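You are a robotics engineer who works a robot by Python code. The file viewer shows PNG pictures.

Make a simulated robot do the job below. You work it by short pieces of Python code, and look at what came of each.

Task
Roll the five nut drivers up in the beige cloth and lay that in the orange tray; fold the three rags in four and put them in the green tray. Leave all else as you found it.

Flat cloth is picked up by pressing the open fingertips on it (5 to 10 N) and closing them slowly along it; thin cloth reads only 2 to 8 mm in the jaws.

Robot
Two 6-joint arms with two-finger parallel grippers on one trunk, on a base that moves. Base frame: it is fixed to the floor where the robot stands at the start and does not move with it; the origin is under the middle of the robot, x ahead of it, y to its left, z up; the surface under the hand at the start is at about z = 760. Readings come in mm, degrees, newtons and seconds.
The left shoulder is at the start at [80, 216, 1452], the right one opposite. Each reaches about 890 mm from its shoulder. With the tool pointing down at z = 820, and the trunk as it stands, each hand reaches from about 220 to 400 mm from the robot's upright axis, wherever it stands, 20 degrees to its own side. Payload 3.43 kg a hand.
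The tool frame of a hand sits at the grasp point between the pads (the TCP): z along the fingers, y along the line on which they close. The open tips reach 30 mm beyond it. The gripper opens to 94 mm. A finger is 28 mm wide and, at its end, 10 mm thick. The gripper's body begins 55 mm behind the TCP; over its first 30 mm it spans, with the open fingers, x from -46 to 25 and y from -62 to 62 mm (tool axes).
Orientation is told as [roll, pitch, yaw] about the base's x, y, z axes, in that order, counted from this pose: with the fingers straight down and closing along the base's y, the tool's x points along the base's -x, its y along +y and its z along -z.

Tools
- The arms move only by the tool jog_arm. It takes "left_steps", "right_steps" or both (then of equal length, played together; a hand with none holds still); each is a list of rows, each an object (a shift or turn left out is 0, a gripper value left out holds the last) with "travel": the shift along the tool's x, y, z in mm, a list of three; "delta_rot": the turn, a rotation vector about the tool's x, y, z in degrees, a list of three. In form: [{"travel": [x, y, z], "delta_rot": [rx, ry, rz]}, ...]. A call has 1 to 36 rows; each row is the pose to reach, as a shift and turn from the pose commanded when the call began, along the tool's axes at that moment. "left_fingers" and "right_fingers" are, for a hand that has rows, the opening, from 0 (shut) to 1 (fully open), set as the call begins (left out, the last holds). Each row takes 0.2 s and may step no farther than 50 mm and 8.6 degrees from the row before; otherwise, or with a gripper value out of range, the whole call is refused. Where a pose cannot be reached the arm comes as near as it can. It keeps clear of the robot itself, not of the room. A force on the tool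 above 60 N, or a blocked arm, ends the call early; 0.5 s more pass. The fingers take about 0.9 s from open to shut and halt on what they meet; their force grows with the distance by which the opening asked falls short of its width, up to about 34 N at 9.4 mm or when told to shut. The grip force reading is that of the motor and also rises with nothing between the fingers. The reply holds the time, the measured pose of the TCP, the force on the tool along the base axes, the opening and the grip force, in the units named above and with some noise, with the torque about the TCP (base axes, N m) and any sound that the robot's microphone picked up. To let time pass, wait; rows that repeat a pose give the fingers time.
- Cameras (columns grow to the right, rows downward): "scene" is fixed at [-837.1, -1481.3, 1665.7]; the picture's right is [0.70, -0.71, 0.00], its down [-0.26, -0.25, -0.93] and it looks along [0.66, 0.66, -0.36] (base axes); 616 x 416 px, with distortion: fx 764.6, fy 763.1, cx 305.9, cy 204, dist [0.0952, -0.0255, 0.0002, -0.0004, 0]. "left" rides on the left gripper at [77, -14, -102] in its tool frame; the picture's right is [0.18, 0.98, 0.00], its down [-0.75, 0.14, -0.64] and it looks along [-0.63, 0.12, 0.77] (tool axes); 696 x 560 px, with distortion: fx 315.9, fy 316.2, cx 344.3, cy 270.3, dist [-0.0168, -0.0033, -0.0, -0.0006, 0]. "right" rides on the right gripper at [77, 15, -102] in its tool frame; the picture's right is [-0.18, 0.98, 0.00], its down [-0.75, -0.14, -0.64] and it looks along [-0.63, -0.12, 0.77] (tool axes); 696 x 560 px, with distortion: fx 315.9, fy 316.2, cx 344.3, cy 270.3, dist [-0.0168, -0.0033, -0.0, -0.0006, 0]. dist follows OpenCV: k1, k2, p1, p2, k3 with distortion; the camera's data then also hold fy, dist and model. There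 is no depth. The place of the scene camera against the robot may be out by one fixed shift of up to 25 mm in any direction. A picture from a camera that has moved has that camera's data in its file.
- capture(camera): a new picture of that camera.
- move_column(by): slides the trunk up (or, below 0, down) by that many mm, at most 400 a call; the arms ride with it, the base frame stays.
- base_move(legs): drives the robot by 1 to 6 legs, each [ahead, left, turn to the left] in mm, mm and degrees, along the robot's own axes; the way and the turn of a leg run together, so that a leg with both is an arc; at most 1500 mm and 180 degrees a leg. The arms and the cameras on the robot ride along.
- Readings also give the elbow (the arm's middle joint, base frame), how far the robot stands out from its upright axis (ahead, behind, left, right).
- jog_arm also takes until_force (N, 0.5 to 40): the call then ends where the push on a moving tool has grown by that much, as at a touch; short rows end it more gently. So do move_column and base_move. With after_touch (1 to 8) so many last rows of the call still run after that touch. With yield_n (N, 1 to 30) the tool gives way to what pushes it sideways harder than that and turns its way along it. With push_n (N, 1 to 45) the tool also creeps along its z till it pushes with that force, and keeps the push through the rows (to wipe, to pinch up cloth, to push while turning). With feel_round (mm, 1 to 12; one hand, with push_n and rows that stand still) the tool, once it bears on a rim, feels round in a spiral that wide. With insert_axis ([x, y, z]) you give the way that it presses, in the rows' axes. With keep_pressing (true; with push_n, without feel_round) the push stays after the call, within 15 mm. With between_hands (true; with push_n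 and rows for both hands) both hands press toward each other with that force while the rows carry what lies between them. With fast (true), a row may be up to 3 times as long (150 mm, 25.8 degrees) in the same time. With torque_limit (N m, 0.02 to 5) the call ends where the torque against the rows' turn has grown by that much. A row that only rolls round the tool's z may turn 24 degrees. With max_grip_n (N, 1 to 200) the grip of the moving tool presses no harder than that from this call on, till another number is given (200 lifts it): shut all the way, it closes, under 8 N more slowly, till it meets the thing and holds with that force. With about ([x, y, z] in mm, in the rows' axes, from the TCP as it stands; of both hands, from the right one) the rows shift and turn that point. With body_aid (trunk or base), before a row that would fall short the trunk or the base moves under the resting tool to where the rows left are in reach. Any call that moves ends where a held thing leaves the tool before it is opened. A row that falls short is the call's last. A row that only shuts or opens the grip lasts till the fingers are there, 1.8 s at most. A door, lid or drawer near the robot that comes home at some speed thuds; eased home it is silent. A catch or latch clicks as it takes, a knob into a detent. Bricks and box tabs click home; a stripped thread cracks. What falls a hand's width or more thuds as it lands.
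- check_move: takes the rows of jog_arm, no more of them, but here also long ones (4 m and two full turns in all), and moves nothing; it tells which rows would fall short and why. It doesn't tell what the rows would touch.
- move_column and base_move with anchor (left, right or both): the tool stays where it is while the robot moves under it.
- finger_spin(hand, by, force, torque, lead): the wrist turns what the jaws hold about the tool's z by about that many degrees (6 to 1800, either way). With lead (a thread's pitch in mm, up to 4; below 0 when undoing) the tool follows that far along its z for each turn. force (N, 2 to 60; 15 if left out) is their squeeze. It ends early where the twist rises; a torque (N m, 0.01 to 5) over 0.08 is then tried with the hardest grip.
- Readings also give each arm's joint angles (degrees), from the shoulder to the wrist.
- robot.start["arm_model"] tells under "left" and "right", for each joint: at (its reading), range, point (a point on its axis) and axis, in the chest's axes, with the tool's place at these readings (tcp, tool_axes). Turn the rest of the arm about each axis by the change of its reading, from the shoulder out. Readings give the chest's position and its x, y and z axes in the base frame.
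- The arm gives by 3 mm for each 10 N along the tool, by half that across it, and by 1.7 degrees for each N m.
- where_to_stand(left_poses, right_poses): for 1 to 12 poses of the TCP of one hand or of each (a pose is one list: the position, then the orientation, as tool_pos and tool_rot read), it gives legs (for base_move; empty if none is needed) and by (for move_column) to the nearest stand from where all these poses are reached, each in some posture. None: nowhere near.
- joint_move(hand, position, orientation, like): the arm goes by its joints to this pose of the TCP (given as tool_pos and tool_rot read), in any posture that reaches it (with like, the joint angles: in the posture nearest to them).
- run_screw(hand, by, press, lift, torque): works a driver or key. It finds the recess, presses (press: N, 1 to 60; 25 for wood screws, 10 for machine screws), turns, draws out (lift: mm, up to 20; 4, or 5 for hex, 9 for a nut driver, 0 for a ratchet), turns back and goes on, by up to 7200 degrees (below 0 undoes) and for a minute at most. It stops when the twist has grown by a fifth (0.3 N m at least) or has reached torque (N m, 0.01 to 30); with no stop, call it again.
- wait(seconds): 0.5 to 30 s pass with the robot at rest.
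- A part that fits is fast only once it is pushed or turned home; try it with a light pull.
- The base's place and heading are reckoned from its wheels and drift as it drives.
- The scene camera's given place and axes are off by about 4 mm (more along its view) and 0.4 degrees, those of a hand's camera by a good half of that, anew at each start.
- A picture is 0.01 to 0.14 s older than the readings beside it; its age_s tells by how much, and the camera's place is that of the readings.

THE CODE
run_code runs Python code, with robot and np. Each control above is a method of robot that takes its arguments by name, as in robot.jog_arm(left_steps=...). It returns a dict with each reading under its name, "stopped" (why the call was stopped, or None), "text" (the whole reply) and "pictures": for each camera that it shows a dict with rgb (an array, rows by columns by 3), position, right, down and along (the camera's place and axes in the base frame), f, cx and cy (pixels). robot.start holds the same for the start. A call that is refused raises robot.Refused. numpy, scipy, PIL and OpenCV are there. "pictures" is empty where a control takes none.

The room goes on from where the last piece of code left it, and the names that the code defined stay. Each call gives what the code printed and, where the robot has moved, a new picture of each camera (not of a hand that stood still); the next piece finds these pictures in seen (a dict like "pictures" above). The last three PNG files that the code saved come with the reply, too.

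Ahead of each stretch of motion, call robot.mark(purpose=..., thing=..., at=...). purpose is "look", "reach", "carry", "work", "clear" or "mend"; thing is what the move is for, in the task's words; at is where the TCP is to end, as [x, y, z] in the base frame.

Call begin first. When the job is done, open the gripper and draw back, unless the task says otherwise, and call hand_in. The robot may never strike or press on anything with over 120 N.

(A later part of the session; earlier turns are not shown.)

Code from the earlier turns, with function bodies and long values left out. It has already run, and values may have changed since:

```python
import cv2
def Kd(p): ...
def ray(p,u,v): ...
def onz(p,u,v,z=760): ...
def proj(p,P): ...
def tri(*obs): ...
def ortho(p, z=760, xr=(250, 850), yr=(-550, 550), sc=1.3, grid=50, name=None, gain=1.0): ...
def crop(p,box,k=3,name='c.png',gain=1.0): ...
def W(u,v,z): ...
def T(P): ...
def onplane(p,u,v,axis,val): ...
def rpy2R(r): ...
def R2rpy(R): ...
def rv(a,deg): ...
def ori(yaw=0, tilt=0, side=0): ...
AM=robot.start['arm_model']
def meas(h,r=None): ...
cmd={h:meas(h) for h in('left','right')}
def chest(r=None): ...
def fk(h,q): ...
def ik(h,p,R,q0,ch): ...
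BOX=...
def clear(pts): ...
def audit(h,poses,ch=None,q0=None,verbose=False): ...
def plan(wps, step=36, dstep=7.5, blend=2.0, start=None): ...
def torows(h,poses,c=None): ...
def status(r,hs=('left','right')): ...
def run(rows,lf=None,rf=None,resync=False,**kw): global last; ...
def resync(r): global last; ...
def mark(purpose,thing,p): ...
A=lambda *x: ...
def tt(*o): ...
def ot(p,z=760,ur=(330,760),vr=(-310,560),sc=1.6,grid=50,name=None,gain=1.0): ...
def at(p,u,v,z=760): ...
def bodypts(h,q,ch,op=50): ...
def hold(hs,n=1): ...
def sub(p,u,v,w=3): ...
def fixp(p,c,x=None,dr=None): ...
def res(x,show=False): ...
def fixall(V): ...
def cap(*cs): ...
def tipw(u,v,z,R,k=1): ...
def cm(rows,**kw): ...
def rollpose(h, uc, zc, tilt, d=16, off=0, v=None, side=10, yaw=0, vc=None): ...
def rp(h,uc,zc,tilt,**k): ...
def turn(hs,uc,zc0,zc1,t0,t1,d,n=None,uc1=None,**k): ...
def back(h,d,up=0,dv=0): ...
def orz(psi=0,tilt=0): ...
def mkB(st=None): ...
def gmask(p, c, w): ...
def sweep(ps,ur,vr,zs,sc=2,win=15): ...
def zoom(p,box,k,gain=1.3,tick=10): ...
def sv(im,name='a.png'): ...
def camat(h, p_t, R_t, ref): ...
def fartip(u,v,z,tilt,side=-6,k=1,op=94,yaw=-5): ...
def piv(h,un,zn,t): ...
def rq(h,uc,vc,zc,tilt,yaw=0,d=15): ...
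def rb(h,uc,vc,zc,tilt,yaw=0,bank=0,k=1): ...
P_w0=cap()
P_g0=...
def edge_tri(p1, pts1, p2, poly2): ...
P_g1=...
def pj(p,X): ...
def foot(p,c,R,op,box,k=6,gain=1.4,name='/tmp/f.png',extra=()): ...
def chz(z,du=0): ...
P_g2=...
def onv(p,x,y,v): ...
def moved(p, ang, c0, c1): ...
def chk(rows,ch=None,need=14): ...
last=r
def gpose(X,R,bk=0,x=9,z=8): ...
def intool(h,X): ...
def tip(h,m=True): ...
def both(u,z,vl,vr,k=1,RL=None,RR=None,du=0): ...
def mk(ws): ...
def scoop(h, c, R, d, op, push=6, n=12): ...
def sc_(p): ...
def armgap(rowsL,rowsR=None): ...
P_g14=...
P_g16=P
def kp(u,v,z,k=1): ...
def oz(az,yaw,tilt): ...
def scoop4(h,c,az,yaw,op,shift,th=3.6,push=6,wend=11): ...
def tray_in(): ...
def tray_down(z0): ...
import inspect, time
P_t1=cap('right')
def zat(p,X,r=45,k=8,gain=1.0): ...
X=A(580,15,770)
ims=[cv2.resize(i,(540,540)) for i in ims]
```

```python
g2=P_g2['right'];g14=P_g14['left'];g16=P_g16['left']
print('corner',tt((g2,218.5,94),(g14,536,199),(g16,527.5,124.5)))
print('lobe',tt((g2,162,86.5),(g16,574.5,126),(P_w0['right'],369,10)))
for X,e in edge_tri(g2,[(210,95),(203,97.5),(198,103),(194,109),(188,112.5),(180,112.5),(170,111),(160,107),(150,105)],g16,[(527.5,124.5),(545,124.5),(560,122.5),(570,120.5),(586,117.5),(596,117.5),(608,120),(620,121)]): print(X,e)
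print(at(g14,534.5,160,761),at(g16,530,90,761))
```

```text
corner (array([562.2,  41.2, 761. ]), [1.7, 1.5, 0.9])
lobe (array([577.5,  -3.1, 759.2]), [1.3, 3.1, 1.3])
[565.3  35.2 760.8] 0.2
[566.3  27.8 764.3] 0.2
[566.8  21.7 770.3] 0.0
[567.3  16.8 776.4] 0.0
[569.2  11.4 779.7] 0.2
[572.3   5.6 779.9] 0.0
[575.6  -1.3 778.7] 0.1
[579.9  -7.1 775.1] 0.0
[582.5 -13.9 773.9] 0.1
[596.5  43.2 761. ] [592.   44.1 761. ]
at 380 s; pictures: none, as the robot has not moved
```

```python
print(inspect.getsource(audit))
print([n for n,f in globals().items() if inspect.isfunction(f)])
print(chest())
print(BOX)
```

```text
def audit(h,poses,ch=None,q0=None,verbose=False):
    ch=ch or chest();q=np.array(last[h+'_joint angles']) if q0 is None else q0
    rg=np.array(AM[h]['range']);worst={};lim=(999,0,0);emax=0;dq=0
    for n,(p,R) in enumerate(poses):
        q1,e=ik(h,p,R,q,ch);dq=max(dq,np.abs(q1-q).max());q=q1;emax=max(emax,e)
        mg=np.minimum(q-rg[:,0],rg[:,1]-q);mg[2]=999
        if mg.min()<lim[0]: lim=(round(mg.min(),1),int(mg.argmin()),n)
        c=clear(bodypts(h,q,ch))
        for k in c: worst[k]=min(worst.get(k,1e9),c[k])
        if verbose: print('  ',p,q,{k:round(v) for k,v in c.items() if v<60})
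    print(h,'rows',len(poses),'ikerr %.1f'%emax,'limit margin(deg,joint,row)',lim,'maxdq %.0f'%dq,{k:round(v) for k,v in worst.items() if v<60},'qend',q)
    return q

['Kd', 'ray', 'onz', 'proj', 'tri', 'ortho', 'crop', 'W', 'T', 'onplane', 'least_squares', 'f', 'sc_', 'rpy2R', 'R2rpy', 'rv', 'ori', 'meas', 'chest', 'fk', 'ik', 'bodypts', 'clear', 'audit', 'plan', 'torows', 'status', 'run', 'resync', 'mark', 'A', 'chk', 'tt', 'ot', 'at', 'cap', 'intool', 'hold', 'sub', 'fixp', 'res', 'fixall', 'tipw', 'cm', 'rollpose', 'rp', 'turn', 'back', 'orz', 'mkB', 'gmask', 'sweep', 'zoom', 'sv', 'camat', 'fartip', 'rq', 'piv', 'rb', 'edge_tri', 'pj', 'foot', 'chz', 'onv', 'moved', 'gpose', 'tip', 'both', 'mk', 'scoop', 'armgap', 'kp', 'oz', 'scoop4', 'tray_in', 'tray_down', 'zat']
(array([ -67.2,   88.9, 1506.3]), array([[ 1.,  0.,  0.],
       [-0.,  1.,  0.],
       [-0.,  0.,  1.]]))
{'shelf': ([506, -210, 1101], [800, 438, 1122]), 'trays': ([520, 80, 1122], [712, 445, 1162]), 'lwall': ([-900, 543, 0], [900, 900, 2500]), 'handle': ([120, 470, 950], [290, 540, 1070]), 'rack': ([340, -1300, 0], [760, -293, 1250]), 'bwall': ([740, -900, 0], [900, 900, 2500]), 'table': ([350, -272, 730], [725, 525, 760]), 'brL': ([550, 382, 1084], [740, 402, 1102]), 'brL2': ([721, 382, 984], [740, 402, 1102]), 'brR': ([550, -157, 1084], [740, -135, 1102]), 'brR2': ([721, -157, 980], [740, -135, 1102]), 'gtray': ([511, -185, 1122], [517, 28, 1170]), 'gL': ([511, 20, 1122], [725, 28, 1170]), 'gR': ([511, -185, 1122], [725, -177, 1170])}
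at 380 s; pictures: none, as the robot has not moved
```

```python
qL=np.array(last['left_joint angles']);qR=np.array(last['right_joint angles']);print(qL,qR,AM['left']['range'],AM['right']['range'])
for h,q0 in (('left',qL),('right',qR)):
  for cz in (1280,1320,1360,1400):
    for R_,nm in ((ori(-135,0,0),'y-135'),(ori(45,0,0),'y45'),(oz(-25,0,12),'t12')):
        p,R,_=tipw(578,28,762,R_)
        q,e=ik(h,p,R,q0,chz(cz));rg=np.array(AM[h]['range']);mg=np.minimum(q-rg[:,0],rg[:,1]-q);mg[2]=999
        c=clear(bodypts(h,q,chz(cz)))
        print(h,cz,nm,'e %.1f'%e,q.round(0),'mg %.0f'%mg.min(),{k:round(v) for k,v in c.items() if v<60 and k!='table'})
```

```text
[ -0.7  -4.8   0.  123.9  -0.4 -94.  -89.1] [  -6.    30.4    0.   113.4   -3.5 -108.    94.1] [[-107.0, 107.0], [-66.0, 124.0], [0.0, 0.0], [2.0, 147.0], [-164.0, 164.0], [-115.0, 115.0], [-172.0, 172.0]] [[-107.0, 107.0], [-66.0, 124.0], [0.0, 0.0], [2.0, 147.0], [-164.0, 164.0], [-115.0, 115.0], [-172.0, 172.0]]
left 1280 y-135 e 3.9 [ -26.   60.    0.   12.   -0.  -72. -109.] mg 10 {'shelf': 32, 'trays': 57}
left 1280 y45 e 3.9 [-26.  60.   0.  12.  -0. -72.  71.] mg 10 {'shelf': 32, 'trays': 57}
left 1280 t12 e 0.0 [-26.  40.   0.  50.  -0. -78.   1.] mg 37 {}
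left 1320 y-135 e 16.9 [ -26.   56.    0.   13.   -0.  -66. -109.] mg 11 {'shelf': 28, 'trays': 53}
left 1320 y45 e 16.9 [-26.  57.   0.  12.  -0. -66.  71.] mg 10 {'shelf': 28, 'trays': 53}
left 1320 t12 e 0.0 [-26.  42.   0.  39.  -0. -69.   1.] mg 37 {}
left 1360 y-135 e 31.8 [ -26.   53.    0.   13.   -0.  -60. -109.] mg 11 {'shelf': 26, 'trays': 52}
left 1360 y45 e 31.9 [-26.  53.   0.  12.  -0. -60.  71.] mg 10 {'shelf': 26, 'trays': 51}
left 1360 t12 e 2.3 [-26.  52.   0.  12.  -0. -52.   1.] mg 10 {'shelf': 42}
left 1400 y-135 e 48.7 [ -26.   50.    0.   12.   -0.  -54. -109.] mg 10 {'shelf': 25, 'trays': 50}
left 1400 y45 e 48.7 [-26.  50.   0.  13.  -0. -54.  71.] mg 11 {'shelf': 25, 'trays': 50}
left 1400 t12 e 20.8 [-26.  48.   0.  12.  -0. -45.   1.] mg 10 {'shelf': 44}
right 1280 y-135 e 0.0 [-16.  42.   0.  48.  -0. -90. 150.] mg 22 {}
right 1280 y45 e 0.0 [-16.  42.   0.  48.  -0. -90. -30.] mg 25 {}
right 1280 t12 e 0.0 [-19.  34.   0.  62.  -8. -87.  43.] mg 28 {}
right 1320 y-135 e 0.0 [-16.  45.   0.  35.  -0. -80. 150.] mg 22 {'shelf': 47}
right 1320 y45 e 0.0 [-16.  45.   0.  35.  -0. -80. -30.] mg 33 {'shelf': 47}
right 1320 t12 e 0.0 [-19.  34.   0.  53.  -8. -79.  45.] mg 36 {}
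right 1360 y-135 e 5.0 [-16.  52.   0.  12.  -0. -64. 150.] mg 10 {'shelf': 21, 'gtray': 41, 'gL': 44}
right 1360 y45 e 4.9 [-16.  52.   0.  12.  -0. -64. -30.] mg 10 {'shelf': 21, 'gtray': 41, 'gL': 44}
right 1360 t12 e 0.0 [-19.  37.   0.  41.  -9. -70.  46.] mg 39 {}
right 1400 y-135 e 22.0 [-16.  49.   0.  12.  -0. -58. 150.] mg 10 {'shelf': 18, 'gtray': 39, 'gL': 42}
right 1400 y45 e 21.9 [-16.  49.   0.  12.  -0. -58. -30.] mg 10 {'shelf': 18, 'gtray': 39, 'gL': 42}
right 1400 t12 e 1.5 [-19.  48.   0.  12. -11. -52.  49.] mg 10 {'shelf': 38, 'gtray': 58, 'gL': 58}
at 380 s; pictures: none, as the robot has not moved
```

```python
Cw=A(562.2,41.2,761);azw=-37;dw=A(np.cos(np.radians(azw)),np.sin(np.radians(azw)),0)
opw=36;cw=Cw+dw*(21-opw/2);print(cw)
r1=plan({'right':[tipw(470,-70,1265,ori(-85,42,0)),tipw(425,-45,1190,ori(-50,36,0)),tipw(425,-10,1020,ori(30,14,0))]},blend=2.5)
ok=chk(r1) and cm(r1)
q=audit('right',r1['right'])
for dz in (60,120,186):
    audit('right',[(r1['right'][-1][0]-A(0,0,dz),r1['right'][-1][1])],chz(1506-dz),q)
    audit('left',[(cmd['left'][0]-A(0,0,dz),cmd['left'][1])],chz(1506-dz))
st={'right':(r1['right'][-1][0]-A(0,0,186),r1['right'][-1][1])}
r2=plan({'right':[tipw(480,15,805,oz(azw,85,6)),tipw(cw[0]-8,cw[1]+2,795,oz(azw,90,2.3))]},start=st)
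audit('right',r2['right'],chz(1320),q)
```

```text
[564.6  39.4 761. ]
right rows 22 ikerr 0.0 limit margin(deg,joint,row) ((2.8), 5, 4) maxdq 7 {'shelf': 40, 'gtray': 45} qend [ -18.4    5.5    0.   109.2   -4.4 -101.3  -13.2]
every row is in reach
right rows 22 ikerr 0.0 limit margin(deg,joint,row) (np.float64(2.8), 5, 4) maxdq 7 {'shelf': 40, 'gtray': 45} qend [ -18.4    5.5    0.   109.2   -4.4 -101.3  -13.2]
right rows 1 ikerr 0.0 limit margin(deg,joint,row) (np.float64(13.7), 5, 0) maxdq 0 {'shelf': 49} qend [ -18.4    5.5    0.   109.2   -4.4 -101.3  -13.2]
left rows 1 ikerr 0.0 limit margin(deg,joint,row) (np.float64(21.1), 5, 0) maxdq 0 {} qend [ -0.8  -4.9   0.  123.8  -0.4 -93.9 -89.1]
right rows 1 ikerr 0.0 limit margin(deg,joint,row) (np.float64(13.7), 5, 0) maxdq 0 {} qend [ -18.4    5.5    0.   109.2   -4.4 -101.3  -13.2]
left rows 1 ikerr 0.0 limit margin(deg,joint,row) (np.float64(21.1), 5, 0) maxdq 0 {} qend [ -0.8  -4.9   0.  123.8  -0.4 -93.9 -89.1]
right rows 1 ikerr 0.0 limit margin(deg,joint,row) (np.float64(13.7), 5, 0) maxdq 0 {} qend [ -18.4    5.5    0.   109.2   -4.4 -101.3  -13.2]
left rows 1 ikerr 0.0 limit margin(deg,joint,row) (np.float64(21.1), 5, 0) maxdq 0 {} qend [ -0.8  -4.9   0.  123.8  -0.4 -93.9 -89.1]
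right rows 8 ikerr 0.0 limit margin(deg,joint,row) (np.float64(12.8), 5, 2) maxdq 10 {'shelf': 32, 'gtray': 53, 'gL': 53} qend [-18.2  36.7   0.   56.1  -1.9 -91.4 -35.1]
at 380 s; pictures: scene
```

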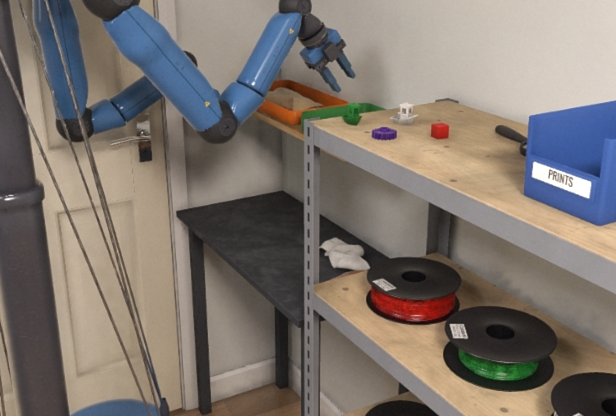

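```python
mark('reach','white rag, near corner',(cw[0],cw[1],792))
r=run(r1,rf=opw)
if not r['stopped']:
    P_a0=cap('right')
    r=robot.move_column(by=-186);resync(r)
    P_a1=cap('right')
    r2=plan({'right':[tipw(480,15,805,oz(azw,85,6)),tipw(cw[0]-8,cw[1]+2,795,oz(azw,90,2.3))]})
    if chk(r2) and cm(r2):
        run(r2)
        P_a2=cap('right')
        foot(P_a2['right'],A(cw[0],cw[1],761),oz(azw,90,2.3),opw,(250,60,450,260),k=4,gain=1.0,extra=[Cw])
```

```text
t 384.4 stopped: None
  right tcp [ 417.8   -9.4 1049.5] dcmd [0.  0.6 0.4] dang 0.3 F [ 1.1 -1.8  1.3] w 36.0 gf 0.0
  | right joints allow a turn about the tool's z of: [180.0, -160.0] / stops so far: 1, the hardest at 110 N
t 387.2 stopped: None
  left tcp [402.6 299.2 893.2] dcmd [0. 0. 0.] dang 0.0 F [-0.4  0.7  2.4] w 22.6 gf 0.1
  right tcp [417.8  -9.7 864.4] dcmd [0. 0. 0.] dang 0.0 F [-0.7 -1.9  0.6] w 36.0 gf 0.1
  | stops so far: 1, the hardest at 110 N
  base [-64.4  88. ] -15.3 chest [ -67.8   89.  1320.8]
right rows 8 ikerr 0.0 limit margin(deg,joint,row) ((12.9), 5, 2) maxdq 11 {'shelf': 32, 'gtray': 54, 'gL': 54} qend [-18.2  36.8   0.   55.7  -1.9 -91.2 -35.1]
every row is in reach
t 389.3 stopped: None
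  right tcp [555.5  42.4 824.3] dcmd [-0.1  0.3 -0.7] dang 0.2 F [ 2.2 -2.3  1. ] w 36.0 gf 0.0
  | right joints allow a turn about the tool's z of: [200.0, -130.0] / stops so far: 1, the hardest at 110 N
at 389 s; pictures: scene, right, left, f.png
```

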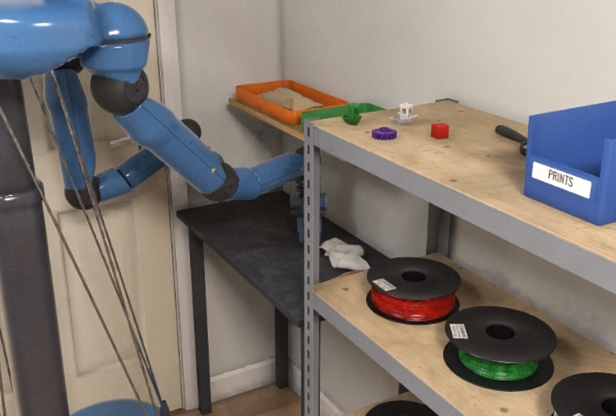

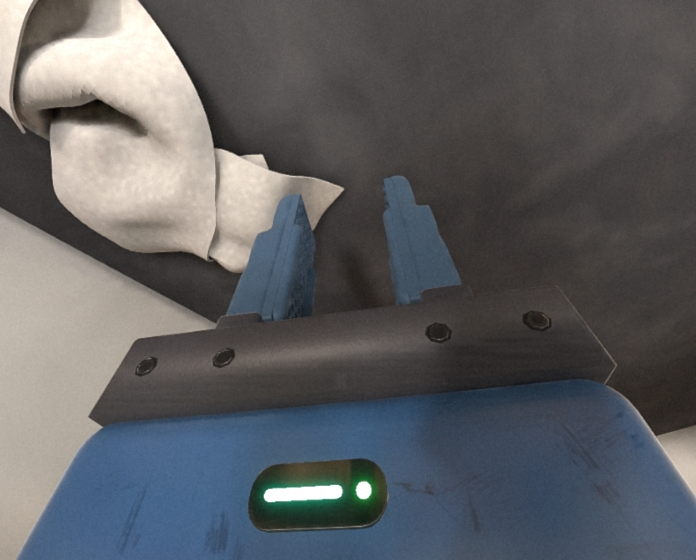

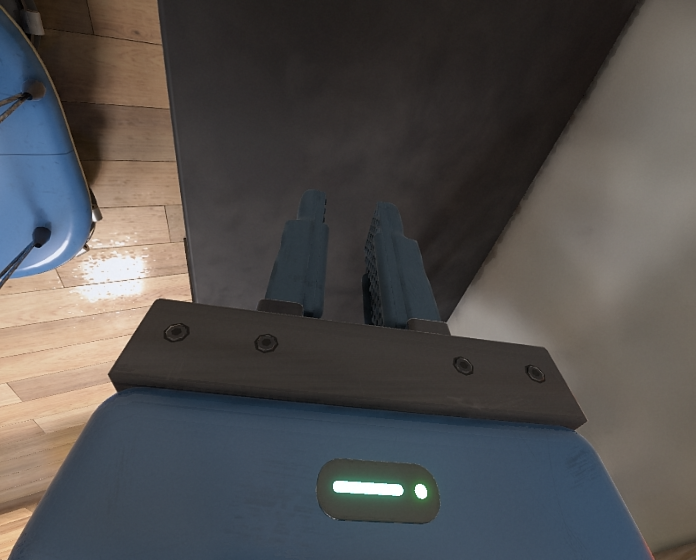

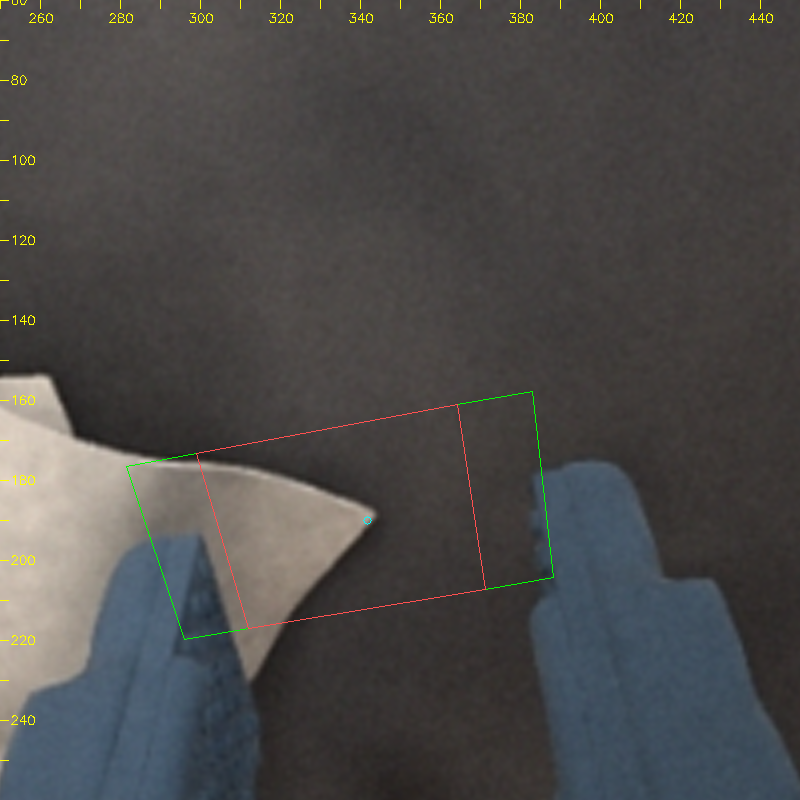

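```python
mark('reach','white rag, near corner',(cw[0],cw[1],790))
scoop4('right',cw,azw,90,opw,16,th=1.8,push=6,wend=3)
P_a3=cap('right');crop(P_a3['right'],(250,120,450,320),4,'/tmp/c.png')
print(tip('right'))
```

```text
t 390.2 stopped: None
  right tcp [563.6  40.3 807.8] dcmd [-0.1  0.2 -0.2] dang 0.1 F [0.1 0.  1.2] w 36.0 gf 0.0
  | right joints allow a turn about the tool's z of: [200.0, -130.0] / stops so far: 1, the hardest at 110 N
t 391.3 stopped: None
  right tcp [564.   40.7 792.9] dcmd [ 0.3  0.6 -0.6] dang 0.2 F [ 0.2 -2.   2.5] w 36.0 gf 0.0
  | right joints allow a turn about the tool's z of: [200.0, -130.0] / stops so far: 1, the hardest at 110 N
t 392.2 stopped: None
  right tcp [564.   40.6 791.4] dcmd [ 0.4  0.5 -2.1] dang 0.4 F [-0.1 -0.8  5.6] w 35.7 gf 0.1
  | right joints allow a turn about the tool's z of: [200.0, -130.0] / stops so far: 1, the hardest at 110 N
t 395.4 stopped: None
  right tcp [574.2  33.  790.6] dcmd [-1.3  0.9 -0.7] dang 0.6 F [-2.8  0.6  6.2] w 1.7 gf 16.2
  | right joints allow a turn about the tool's z of: [200.0, -130.0] / stops so far: 1, the hardest at 110 N
[576.4  31.2 760.7]
at 395 s; pictures: scene, right, c.png
```

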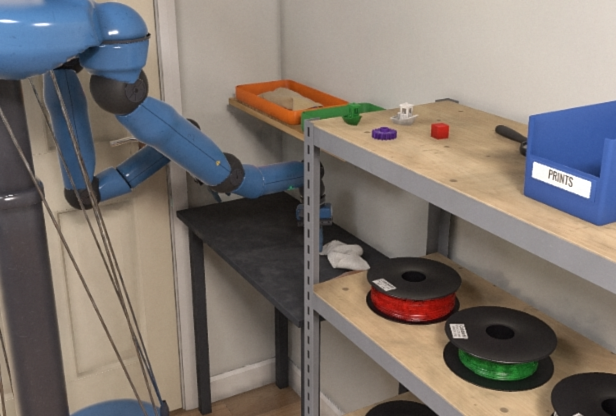

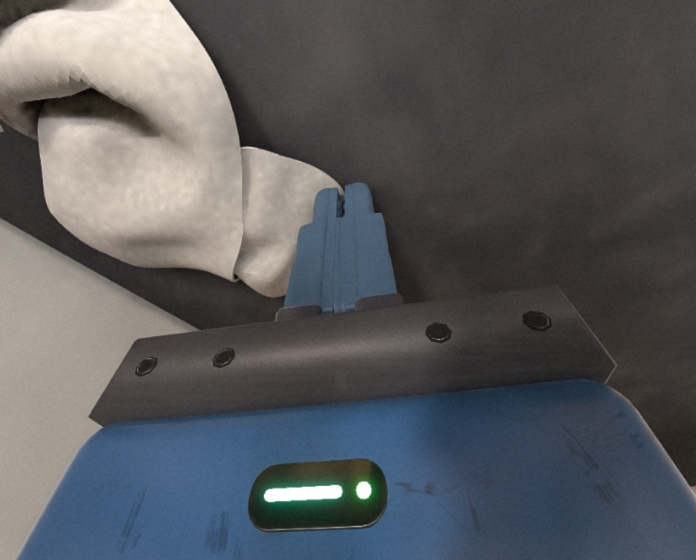

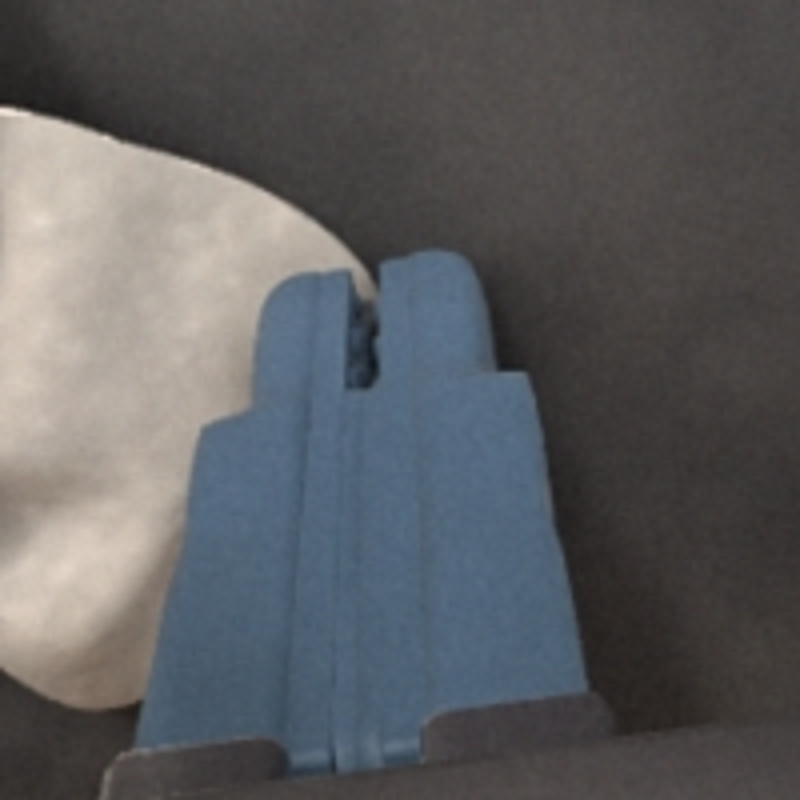

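```python
t0=tip('right',False);print(t0)
wR=[tipw(565,29,795,oz(azw,90,3),.5),tipw(505,12,830,ori(65,18,0),.8),tipw(445,-8,930,ori(80,42,0)),tipw(425,-14,1020,ori(90,56,0))]
tl=tip('left',False)
wL=[tipw(410,290,866,oz(-5,-80,28)),tipw(395,255,862,oz(-20,-55,40)),tipw(370,190,850,oz(-42,-25,55)),tipw(350,135,835,orz(-60,68))]
rows=plan({'right':wR,'left':wL},blend=2)
ok=chk({'right':rows['right']},need=-5) and chk({'left':rows['left']}) and cm(rows);print(ok,armgap(rows['left'],rows['right']))
```

```text
[576.4  31.2 760.7]
right rows 15 ikerr 0.0 limit margin(deg,joint,row) ((6.0), 3, 14) maxdq 12 {'shelf': 24, 'gtray': 45, 'gL': 45} qend [-27.4  -6.9   0.  141.  -22.4 -81.9 -70.7]
left rows 15 ikerr 0.0 limit margin(deg,joint,row) ((19.5), 3, 5) maxdq 7 {} qend [  5.  -19.7   0.  108.4  66.4 -66.2 -81.3]
every row is in reach
True 164
at 395 s; pictures: scene
```

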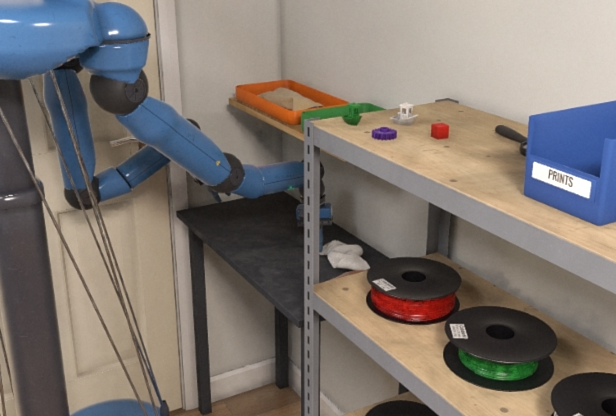

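```python
mark('carry','white rag, lifted by a corner to hang open',(400,-14,1117))
r=run(rows,rf=0,lf=26,max_grip_n=30)
P_a4=cap()
if not r['stopped'] and r['right_grip_width']>0.8:
    r=robot.move_column(by=80);resync(r)
    P_a5=cap()
    crop(P_a5['scene'],(180,60,400,320),4,'/tmp/s.png')
```

```text
t 398.8 stopped: None
  right tcp [ 399.7  -14.5 1034.8] dcmd [-0.4 -0.5 -2. ] dang 0.5 F [ 0.2 -2.5  1.9] w 1.4 gf 33.8
  left tcp [335.9 159.1 845.5] dcmd [-0.2  0.1 -0.7] dang 0.4 F [0.2 3.1 3.4] w 25.8 gf 0.0
  | left joints allow a turn about the tool's z of: [90.0, -250.0] / right joints allow a turn about the tool's z of: [240.0, -100.0] / stops so far: 1, the hardest at 110 N
t 400.5 stopped: None
  left tcp [336.5 158.9 925.3] dcmd [0. 0. 0.] dang 0.0 F [0.1 2.7 1. ] w 25.8 gf 0.1
  right tcp [ 400.4  -14.6 1114.3] dcmd [0. 0. 0.] dang 0.0 F [ 0.8 -1.1  0.6] w 1.4 gf 34.0
  | stops so far: 1, the hardest at 110 N
  base [-64.4  88. ] -15.3 chest [ -67.5   89.  1400.3]
at 401 s; pictures: scene, right, left, s.png
```

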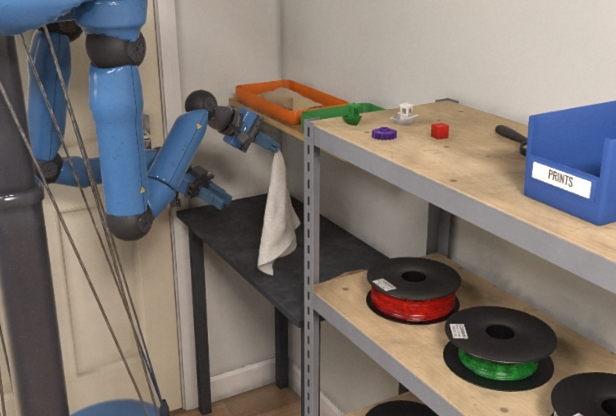

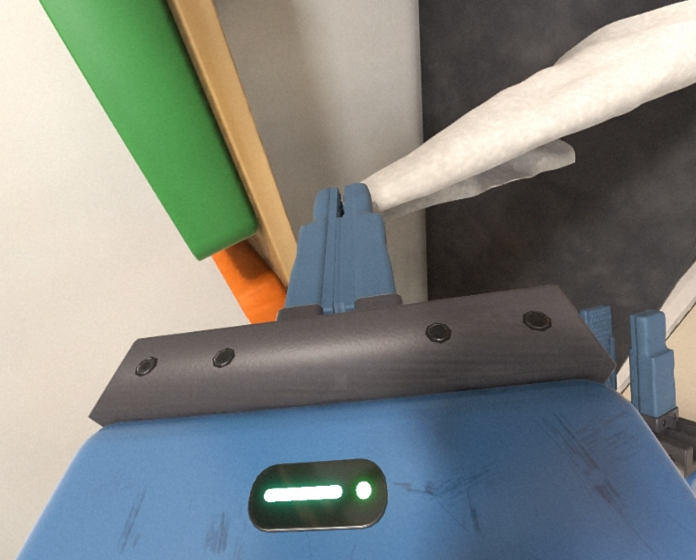

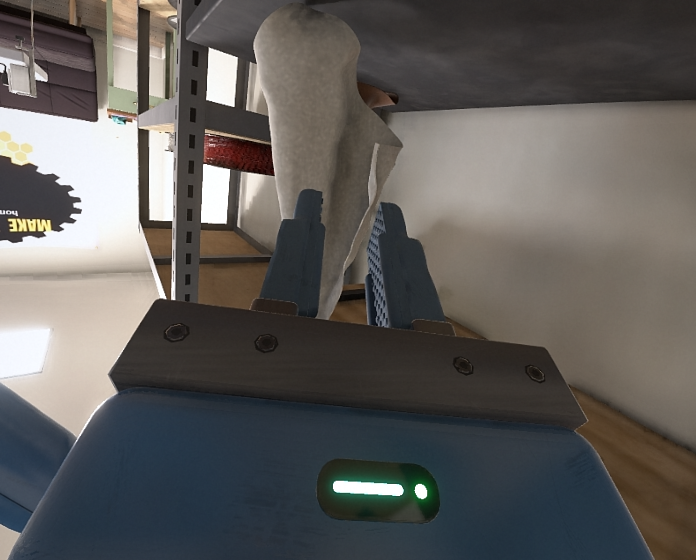

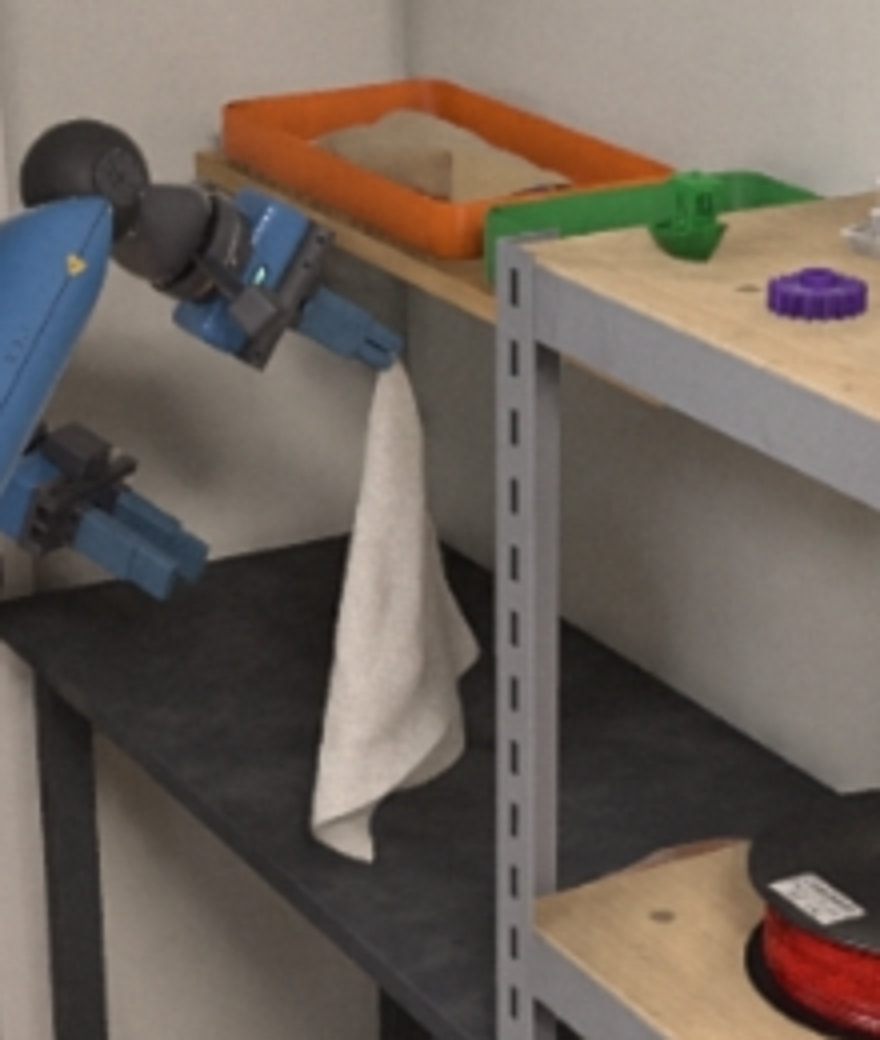

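```python
im=zoom(P_a5['left'],(230,0,450,330),4,1.5);sv(im,'/tmp/a.png')
im=zoom(P_a5['right'],(350,0,696,240),3,0.9);sv(im,'/tmp/b.png')
im=zoom(P_a5['scene'],(240,140,320,290),7,1.0);sv(im,'/tmp/c.png')
```

```text
at 401 s; pictures: a.png, b.png, c.png
```

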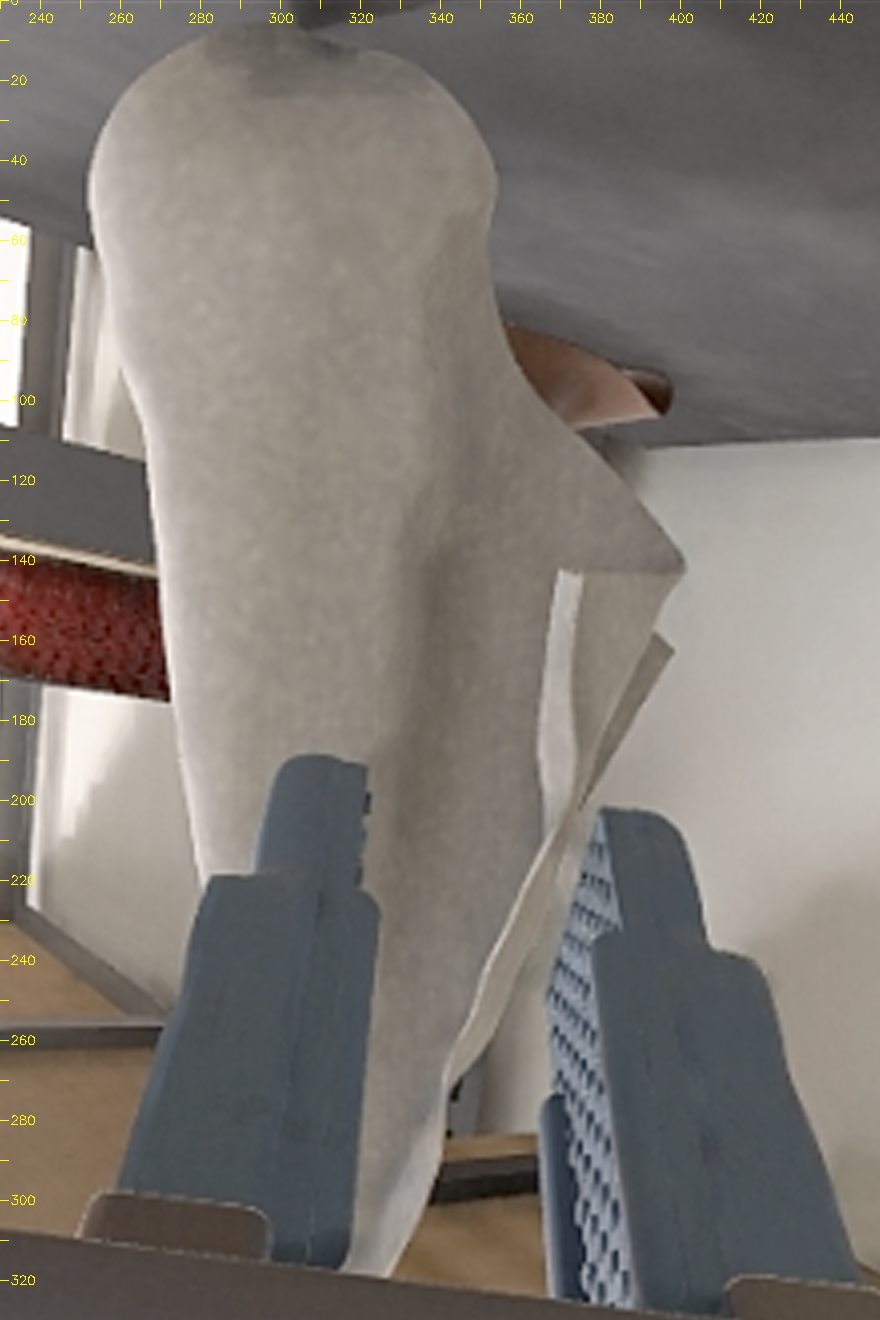

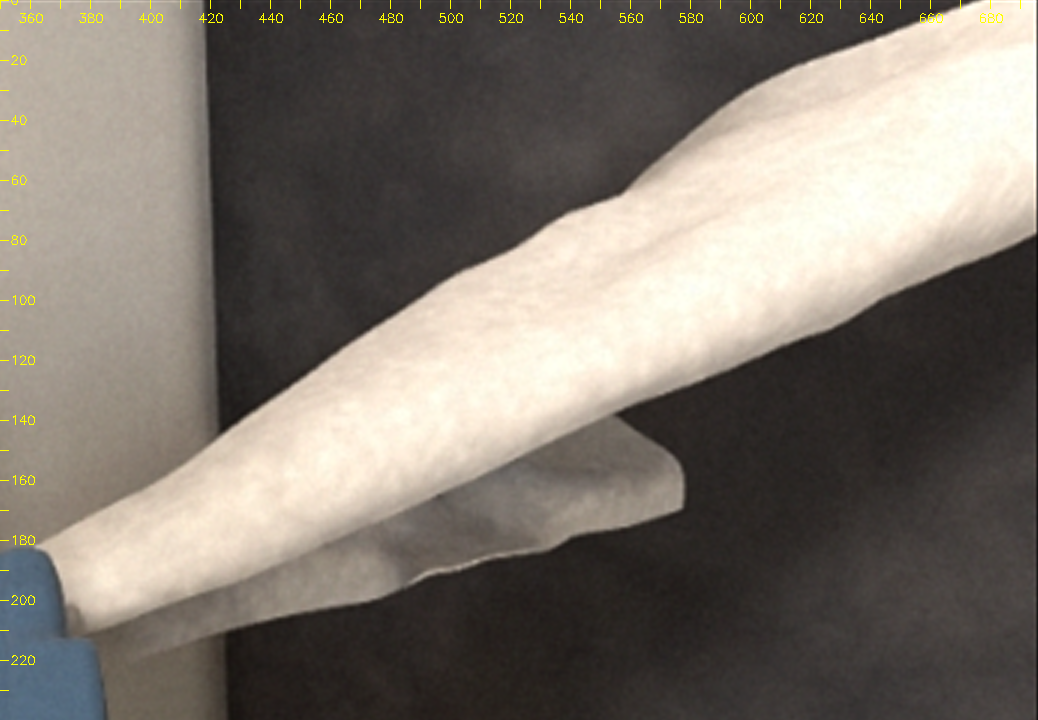

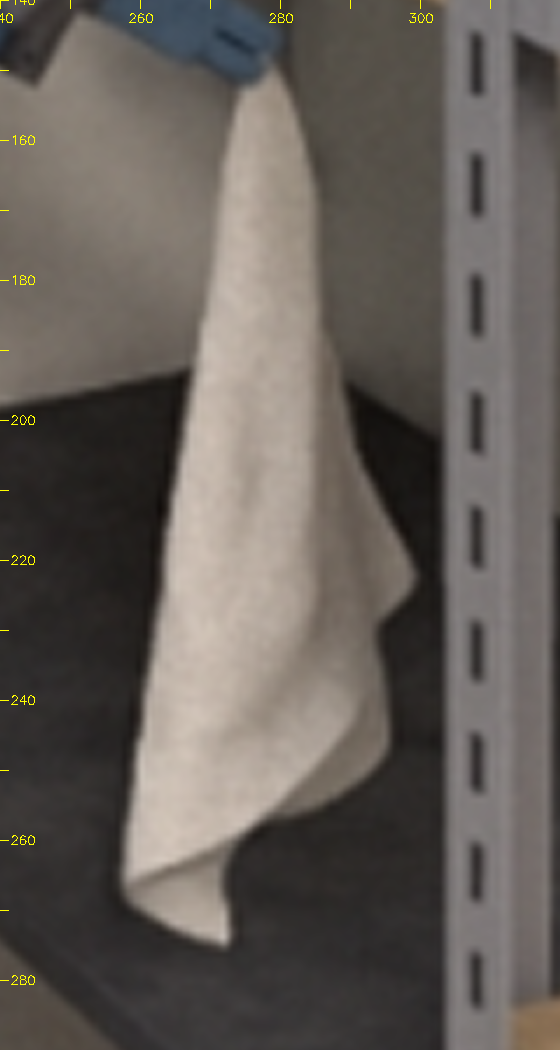

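```python
pl,pr,ps=P_a5['left'],P_a5['right'],P_a5['scene']
print('corner',tt((pl,369.5,142.5),(pr,577.5,169)))
print('far corner',tt((pl,398.5,163),(ps,299.5,222)))
print('bottom', at(ps,273,275,760))
print('hem up')
for X,e in edge_tri(pr,[(565,173),(550,177),(535,182),(515,186),(495,190),(475,199),(450,204),(425,210),(400,217)],pl,[(369.5,142.5),(366.5,160),(364.5,180),(365.5,200),(367,207),(360,222),(351,243),(345,258),(341,270),(340,290),(328,318)]): print(X,e)
print('hem down')
for X,e in edge_tri(pr,[(578,162),(577,156),(572,150),(565,144),(557,138)],pl,[(369.5,142.5),(375,143),(390,143),(401,142),(390,126),(375,108),(360,92),(354,70),(354,45)]): print(X,e)
print(tip('right'))
```

```text
corner (array([424.9,  51.5, 867. ]), [4.0, 4.5])
far corner (array([502. ,   3.6, 873.6]), [1.6, 0.6])
bottom [398.8 -35.8 760. ]
hem up
[426.3  47.4 891.3] 0.1
[430.7  46.5 905. ] 0.0
[434.6  46.1 919. ] 0.0
[433.3  36.8 948.5] 0.0
[433.4  29.7 972.6] 0.1
[434.9  28.5 992. ] 0.0
[ 437.4   23.  1013.8] 0.3
[ 436.8   16.3 1036.8] 0.5
[ 442.5   13.  1046.9] 16.2
hem down
[429.8  48.8 864.5] 0.2
[432.1  44.2 864.1] 0.0
[437.6  40.3 863.3] 0.0
[444.9  36.8 862. ] 0.2
[453.5  33.5 860.5] 0.2
[ 425.3  -14.7 1097.6]
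at 401 s; pictures: none, as the robot has not moved
```

```python
Xc=A(425,50,867);Rg=orz(-42,70)
rows=plan({'left':[(*gpose(Xc,Rg,bk=48),.7)]},blend=1.5)
if chk(rows) and cm(rows):
    mark('reach','white rag, second corner',gpose(Xc,Rg)[0])
    run(rows)
    P_a6=cap()
    pl,pr=P_a6['left'],P_a6['right']
    foot(pl,tip('left'),meas('left')[1],26,(270,60,450,300),k=4,gain=1.5,name='/tmp/a.png',extra=[Xc])
    foot(pr,tip('left'),meas('left')[1],26,(480,100,696,260),k=4,gain=1.0,name='/tmp/b.png',extra=[Xc])
```

```text
left rows 6 ikerr 0.0 limit margin(deg,joint,row) ((39.0), 3, 0) maxdq 10 {} qend [-21.4 -15.5   0.   98.2  55.  -23.5 -59.8]
every row is in reach
t 406.9 stopped: None
  left tcp [388.   83.4 894.6] dcmd [-0.1  0.2 -0. ] dang 0.3 F [0.5 1.4 2.8] w 25.8 gf 0.0
  | left joints allow a turn about the tool's z of: [110.0, -230.0] / stops so far: 1, the hardest at 110 N
at 407 s; pictures: scene, left, a.png, b.png
```

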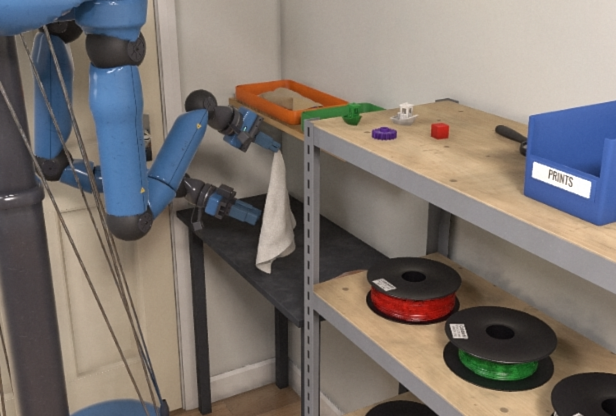

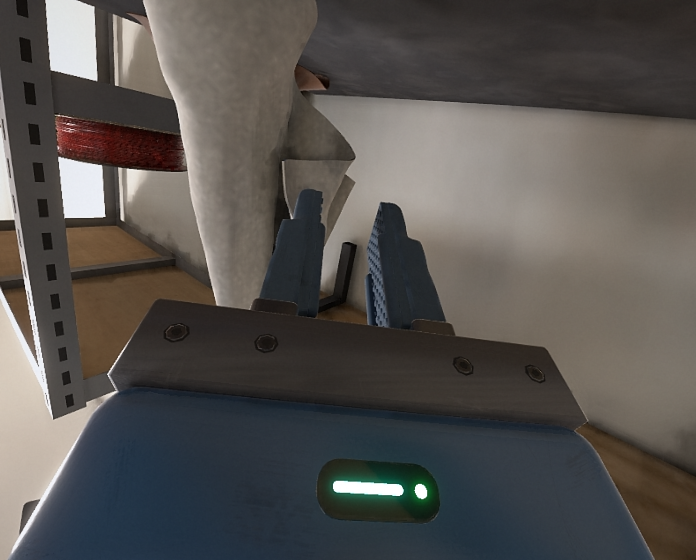

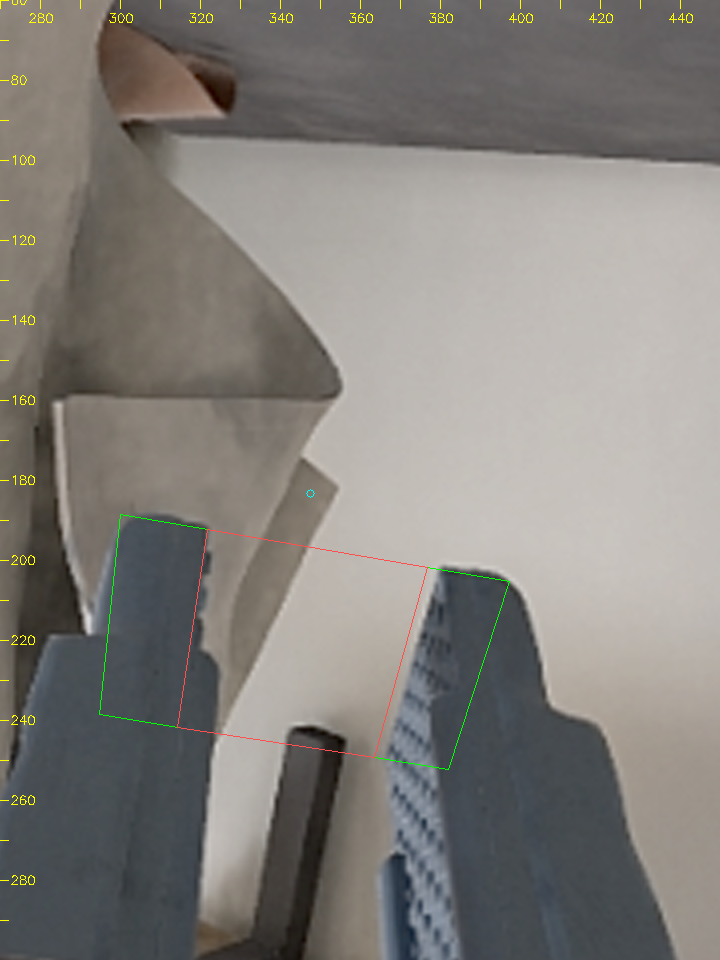

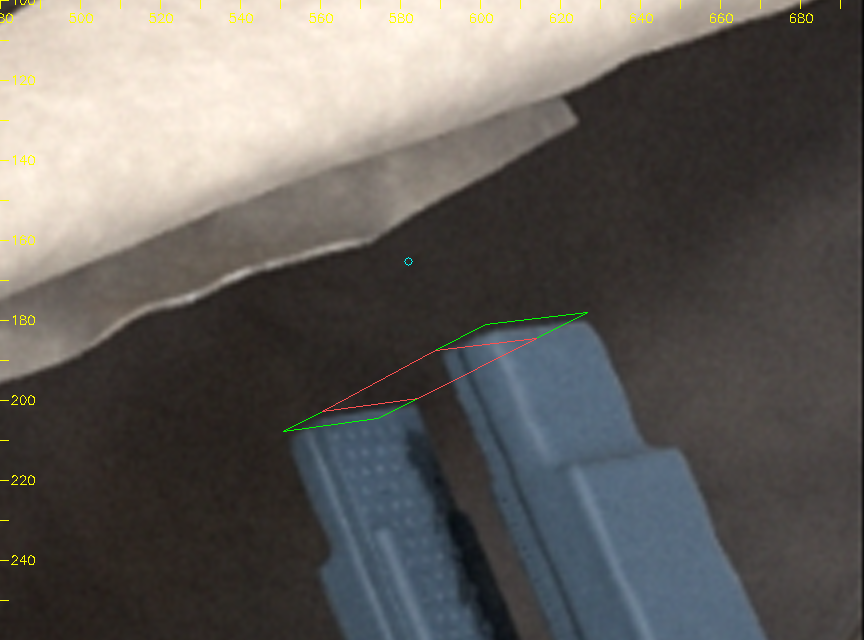

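```python
P_a7=cap()
pl,pr=P_a7['left'],P_a7['right']
sv(zoom(pl,(250,100,390,260),6,1.6),'/tmp/a.png');sv(zoom(pr,(520,90,680,220),6,1.0),'/tmp/b.png')
print('corner',tt((P_a6['left'],283.5,160),(P_a6['right'],624,130.5)))
for X,e in edge_tri(P_a6['right'],[(610,138),(595,146),(573,160),(550,165),(530,173),(510,181)],P_a6['left'],[(283.5,160),(284,180),(287,200),(292,217)]): print(X,e)
for X,e in edge_tri(P_a6['right'],[(622,127),(620,124)],P_a6['left'],[(283.5,160),(290,159),(320,159.5),(354,159)]): print(X,e)
```

```text
corner (array([405.2,  19.8, 861.5]), [0.2, 0.2])
[407.6  21.  876.4] 0.2
[411.2  23.5 888.7] 0.0
[416.1  28.1 895.2] 22.2
[424.4  27.  900.7] 42.7
[430.7  27.8 906.2] 62.8
[436.9  28.2 912.6] 82.5
[407.3  17.6 861.4] 0.0
[409.2  15.7 861.5] 0.0
at 407 s; pictures: a.png, b.png
```

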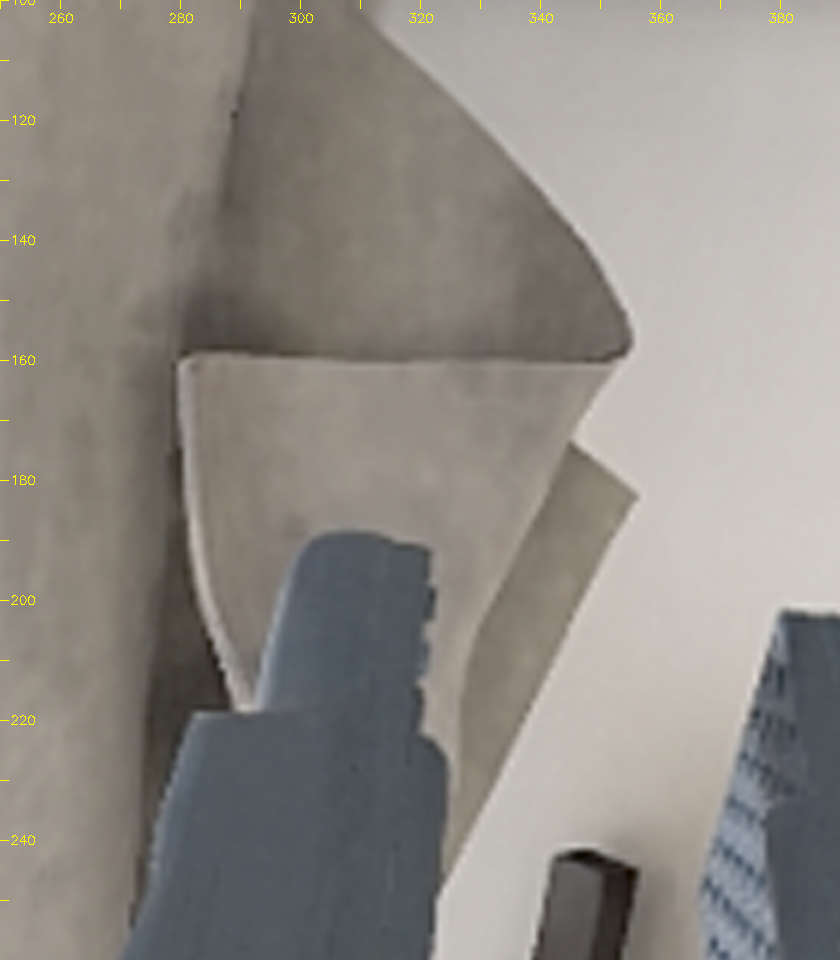

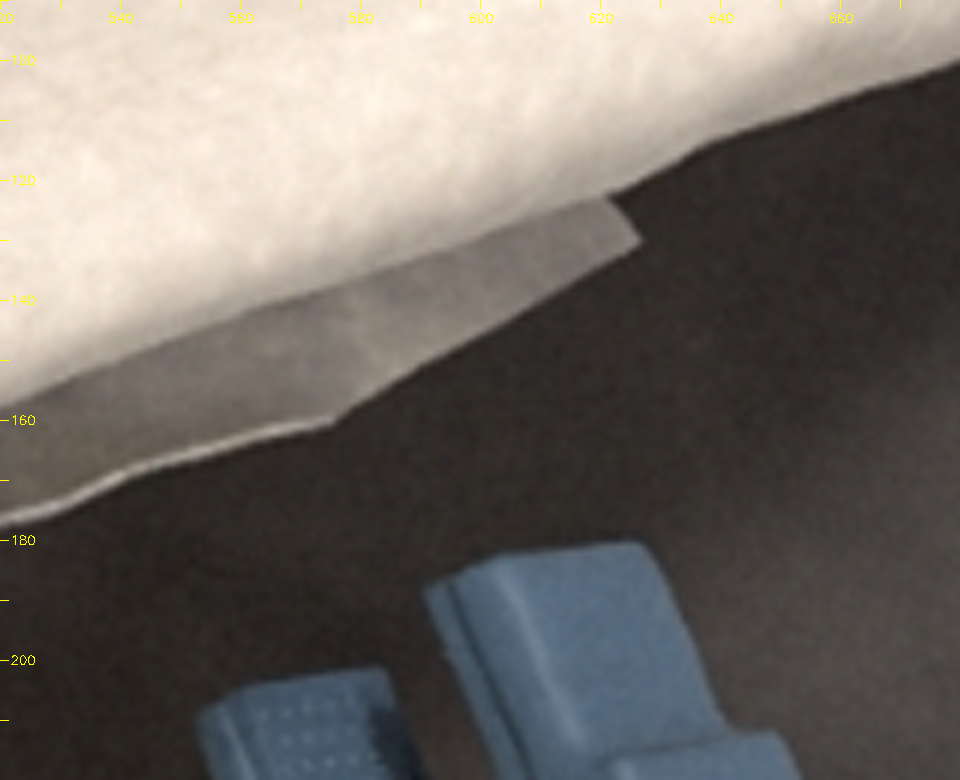

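```python
ims=[];PP=[]
for i in range(4):
    r_=robot.capture(camera='left');p=fixall({'left':r_['pictures']['left']})['left'];print(r_.get('time'),p.get('age_s'),r_['text'][:100])
    PP.append(p);ims.append(zoom(p,(250,120,390,240),3,1.6));time.sleep(0.6)
sv(np.vstack([np.hstack(ims[:2]),np.hstack(ims[2:])]),'/tmp/a.png')
```

```text
None 0.108 taken
None 0.108 taken
None 0.108 taken
None 0.108 taken
at 407 s; pictures: a.png
```

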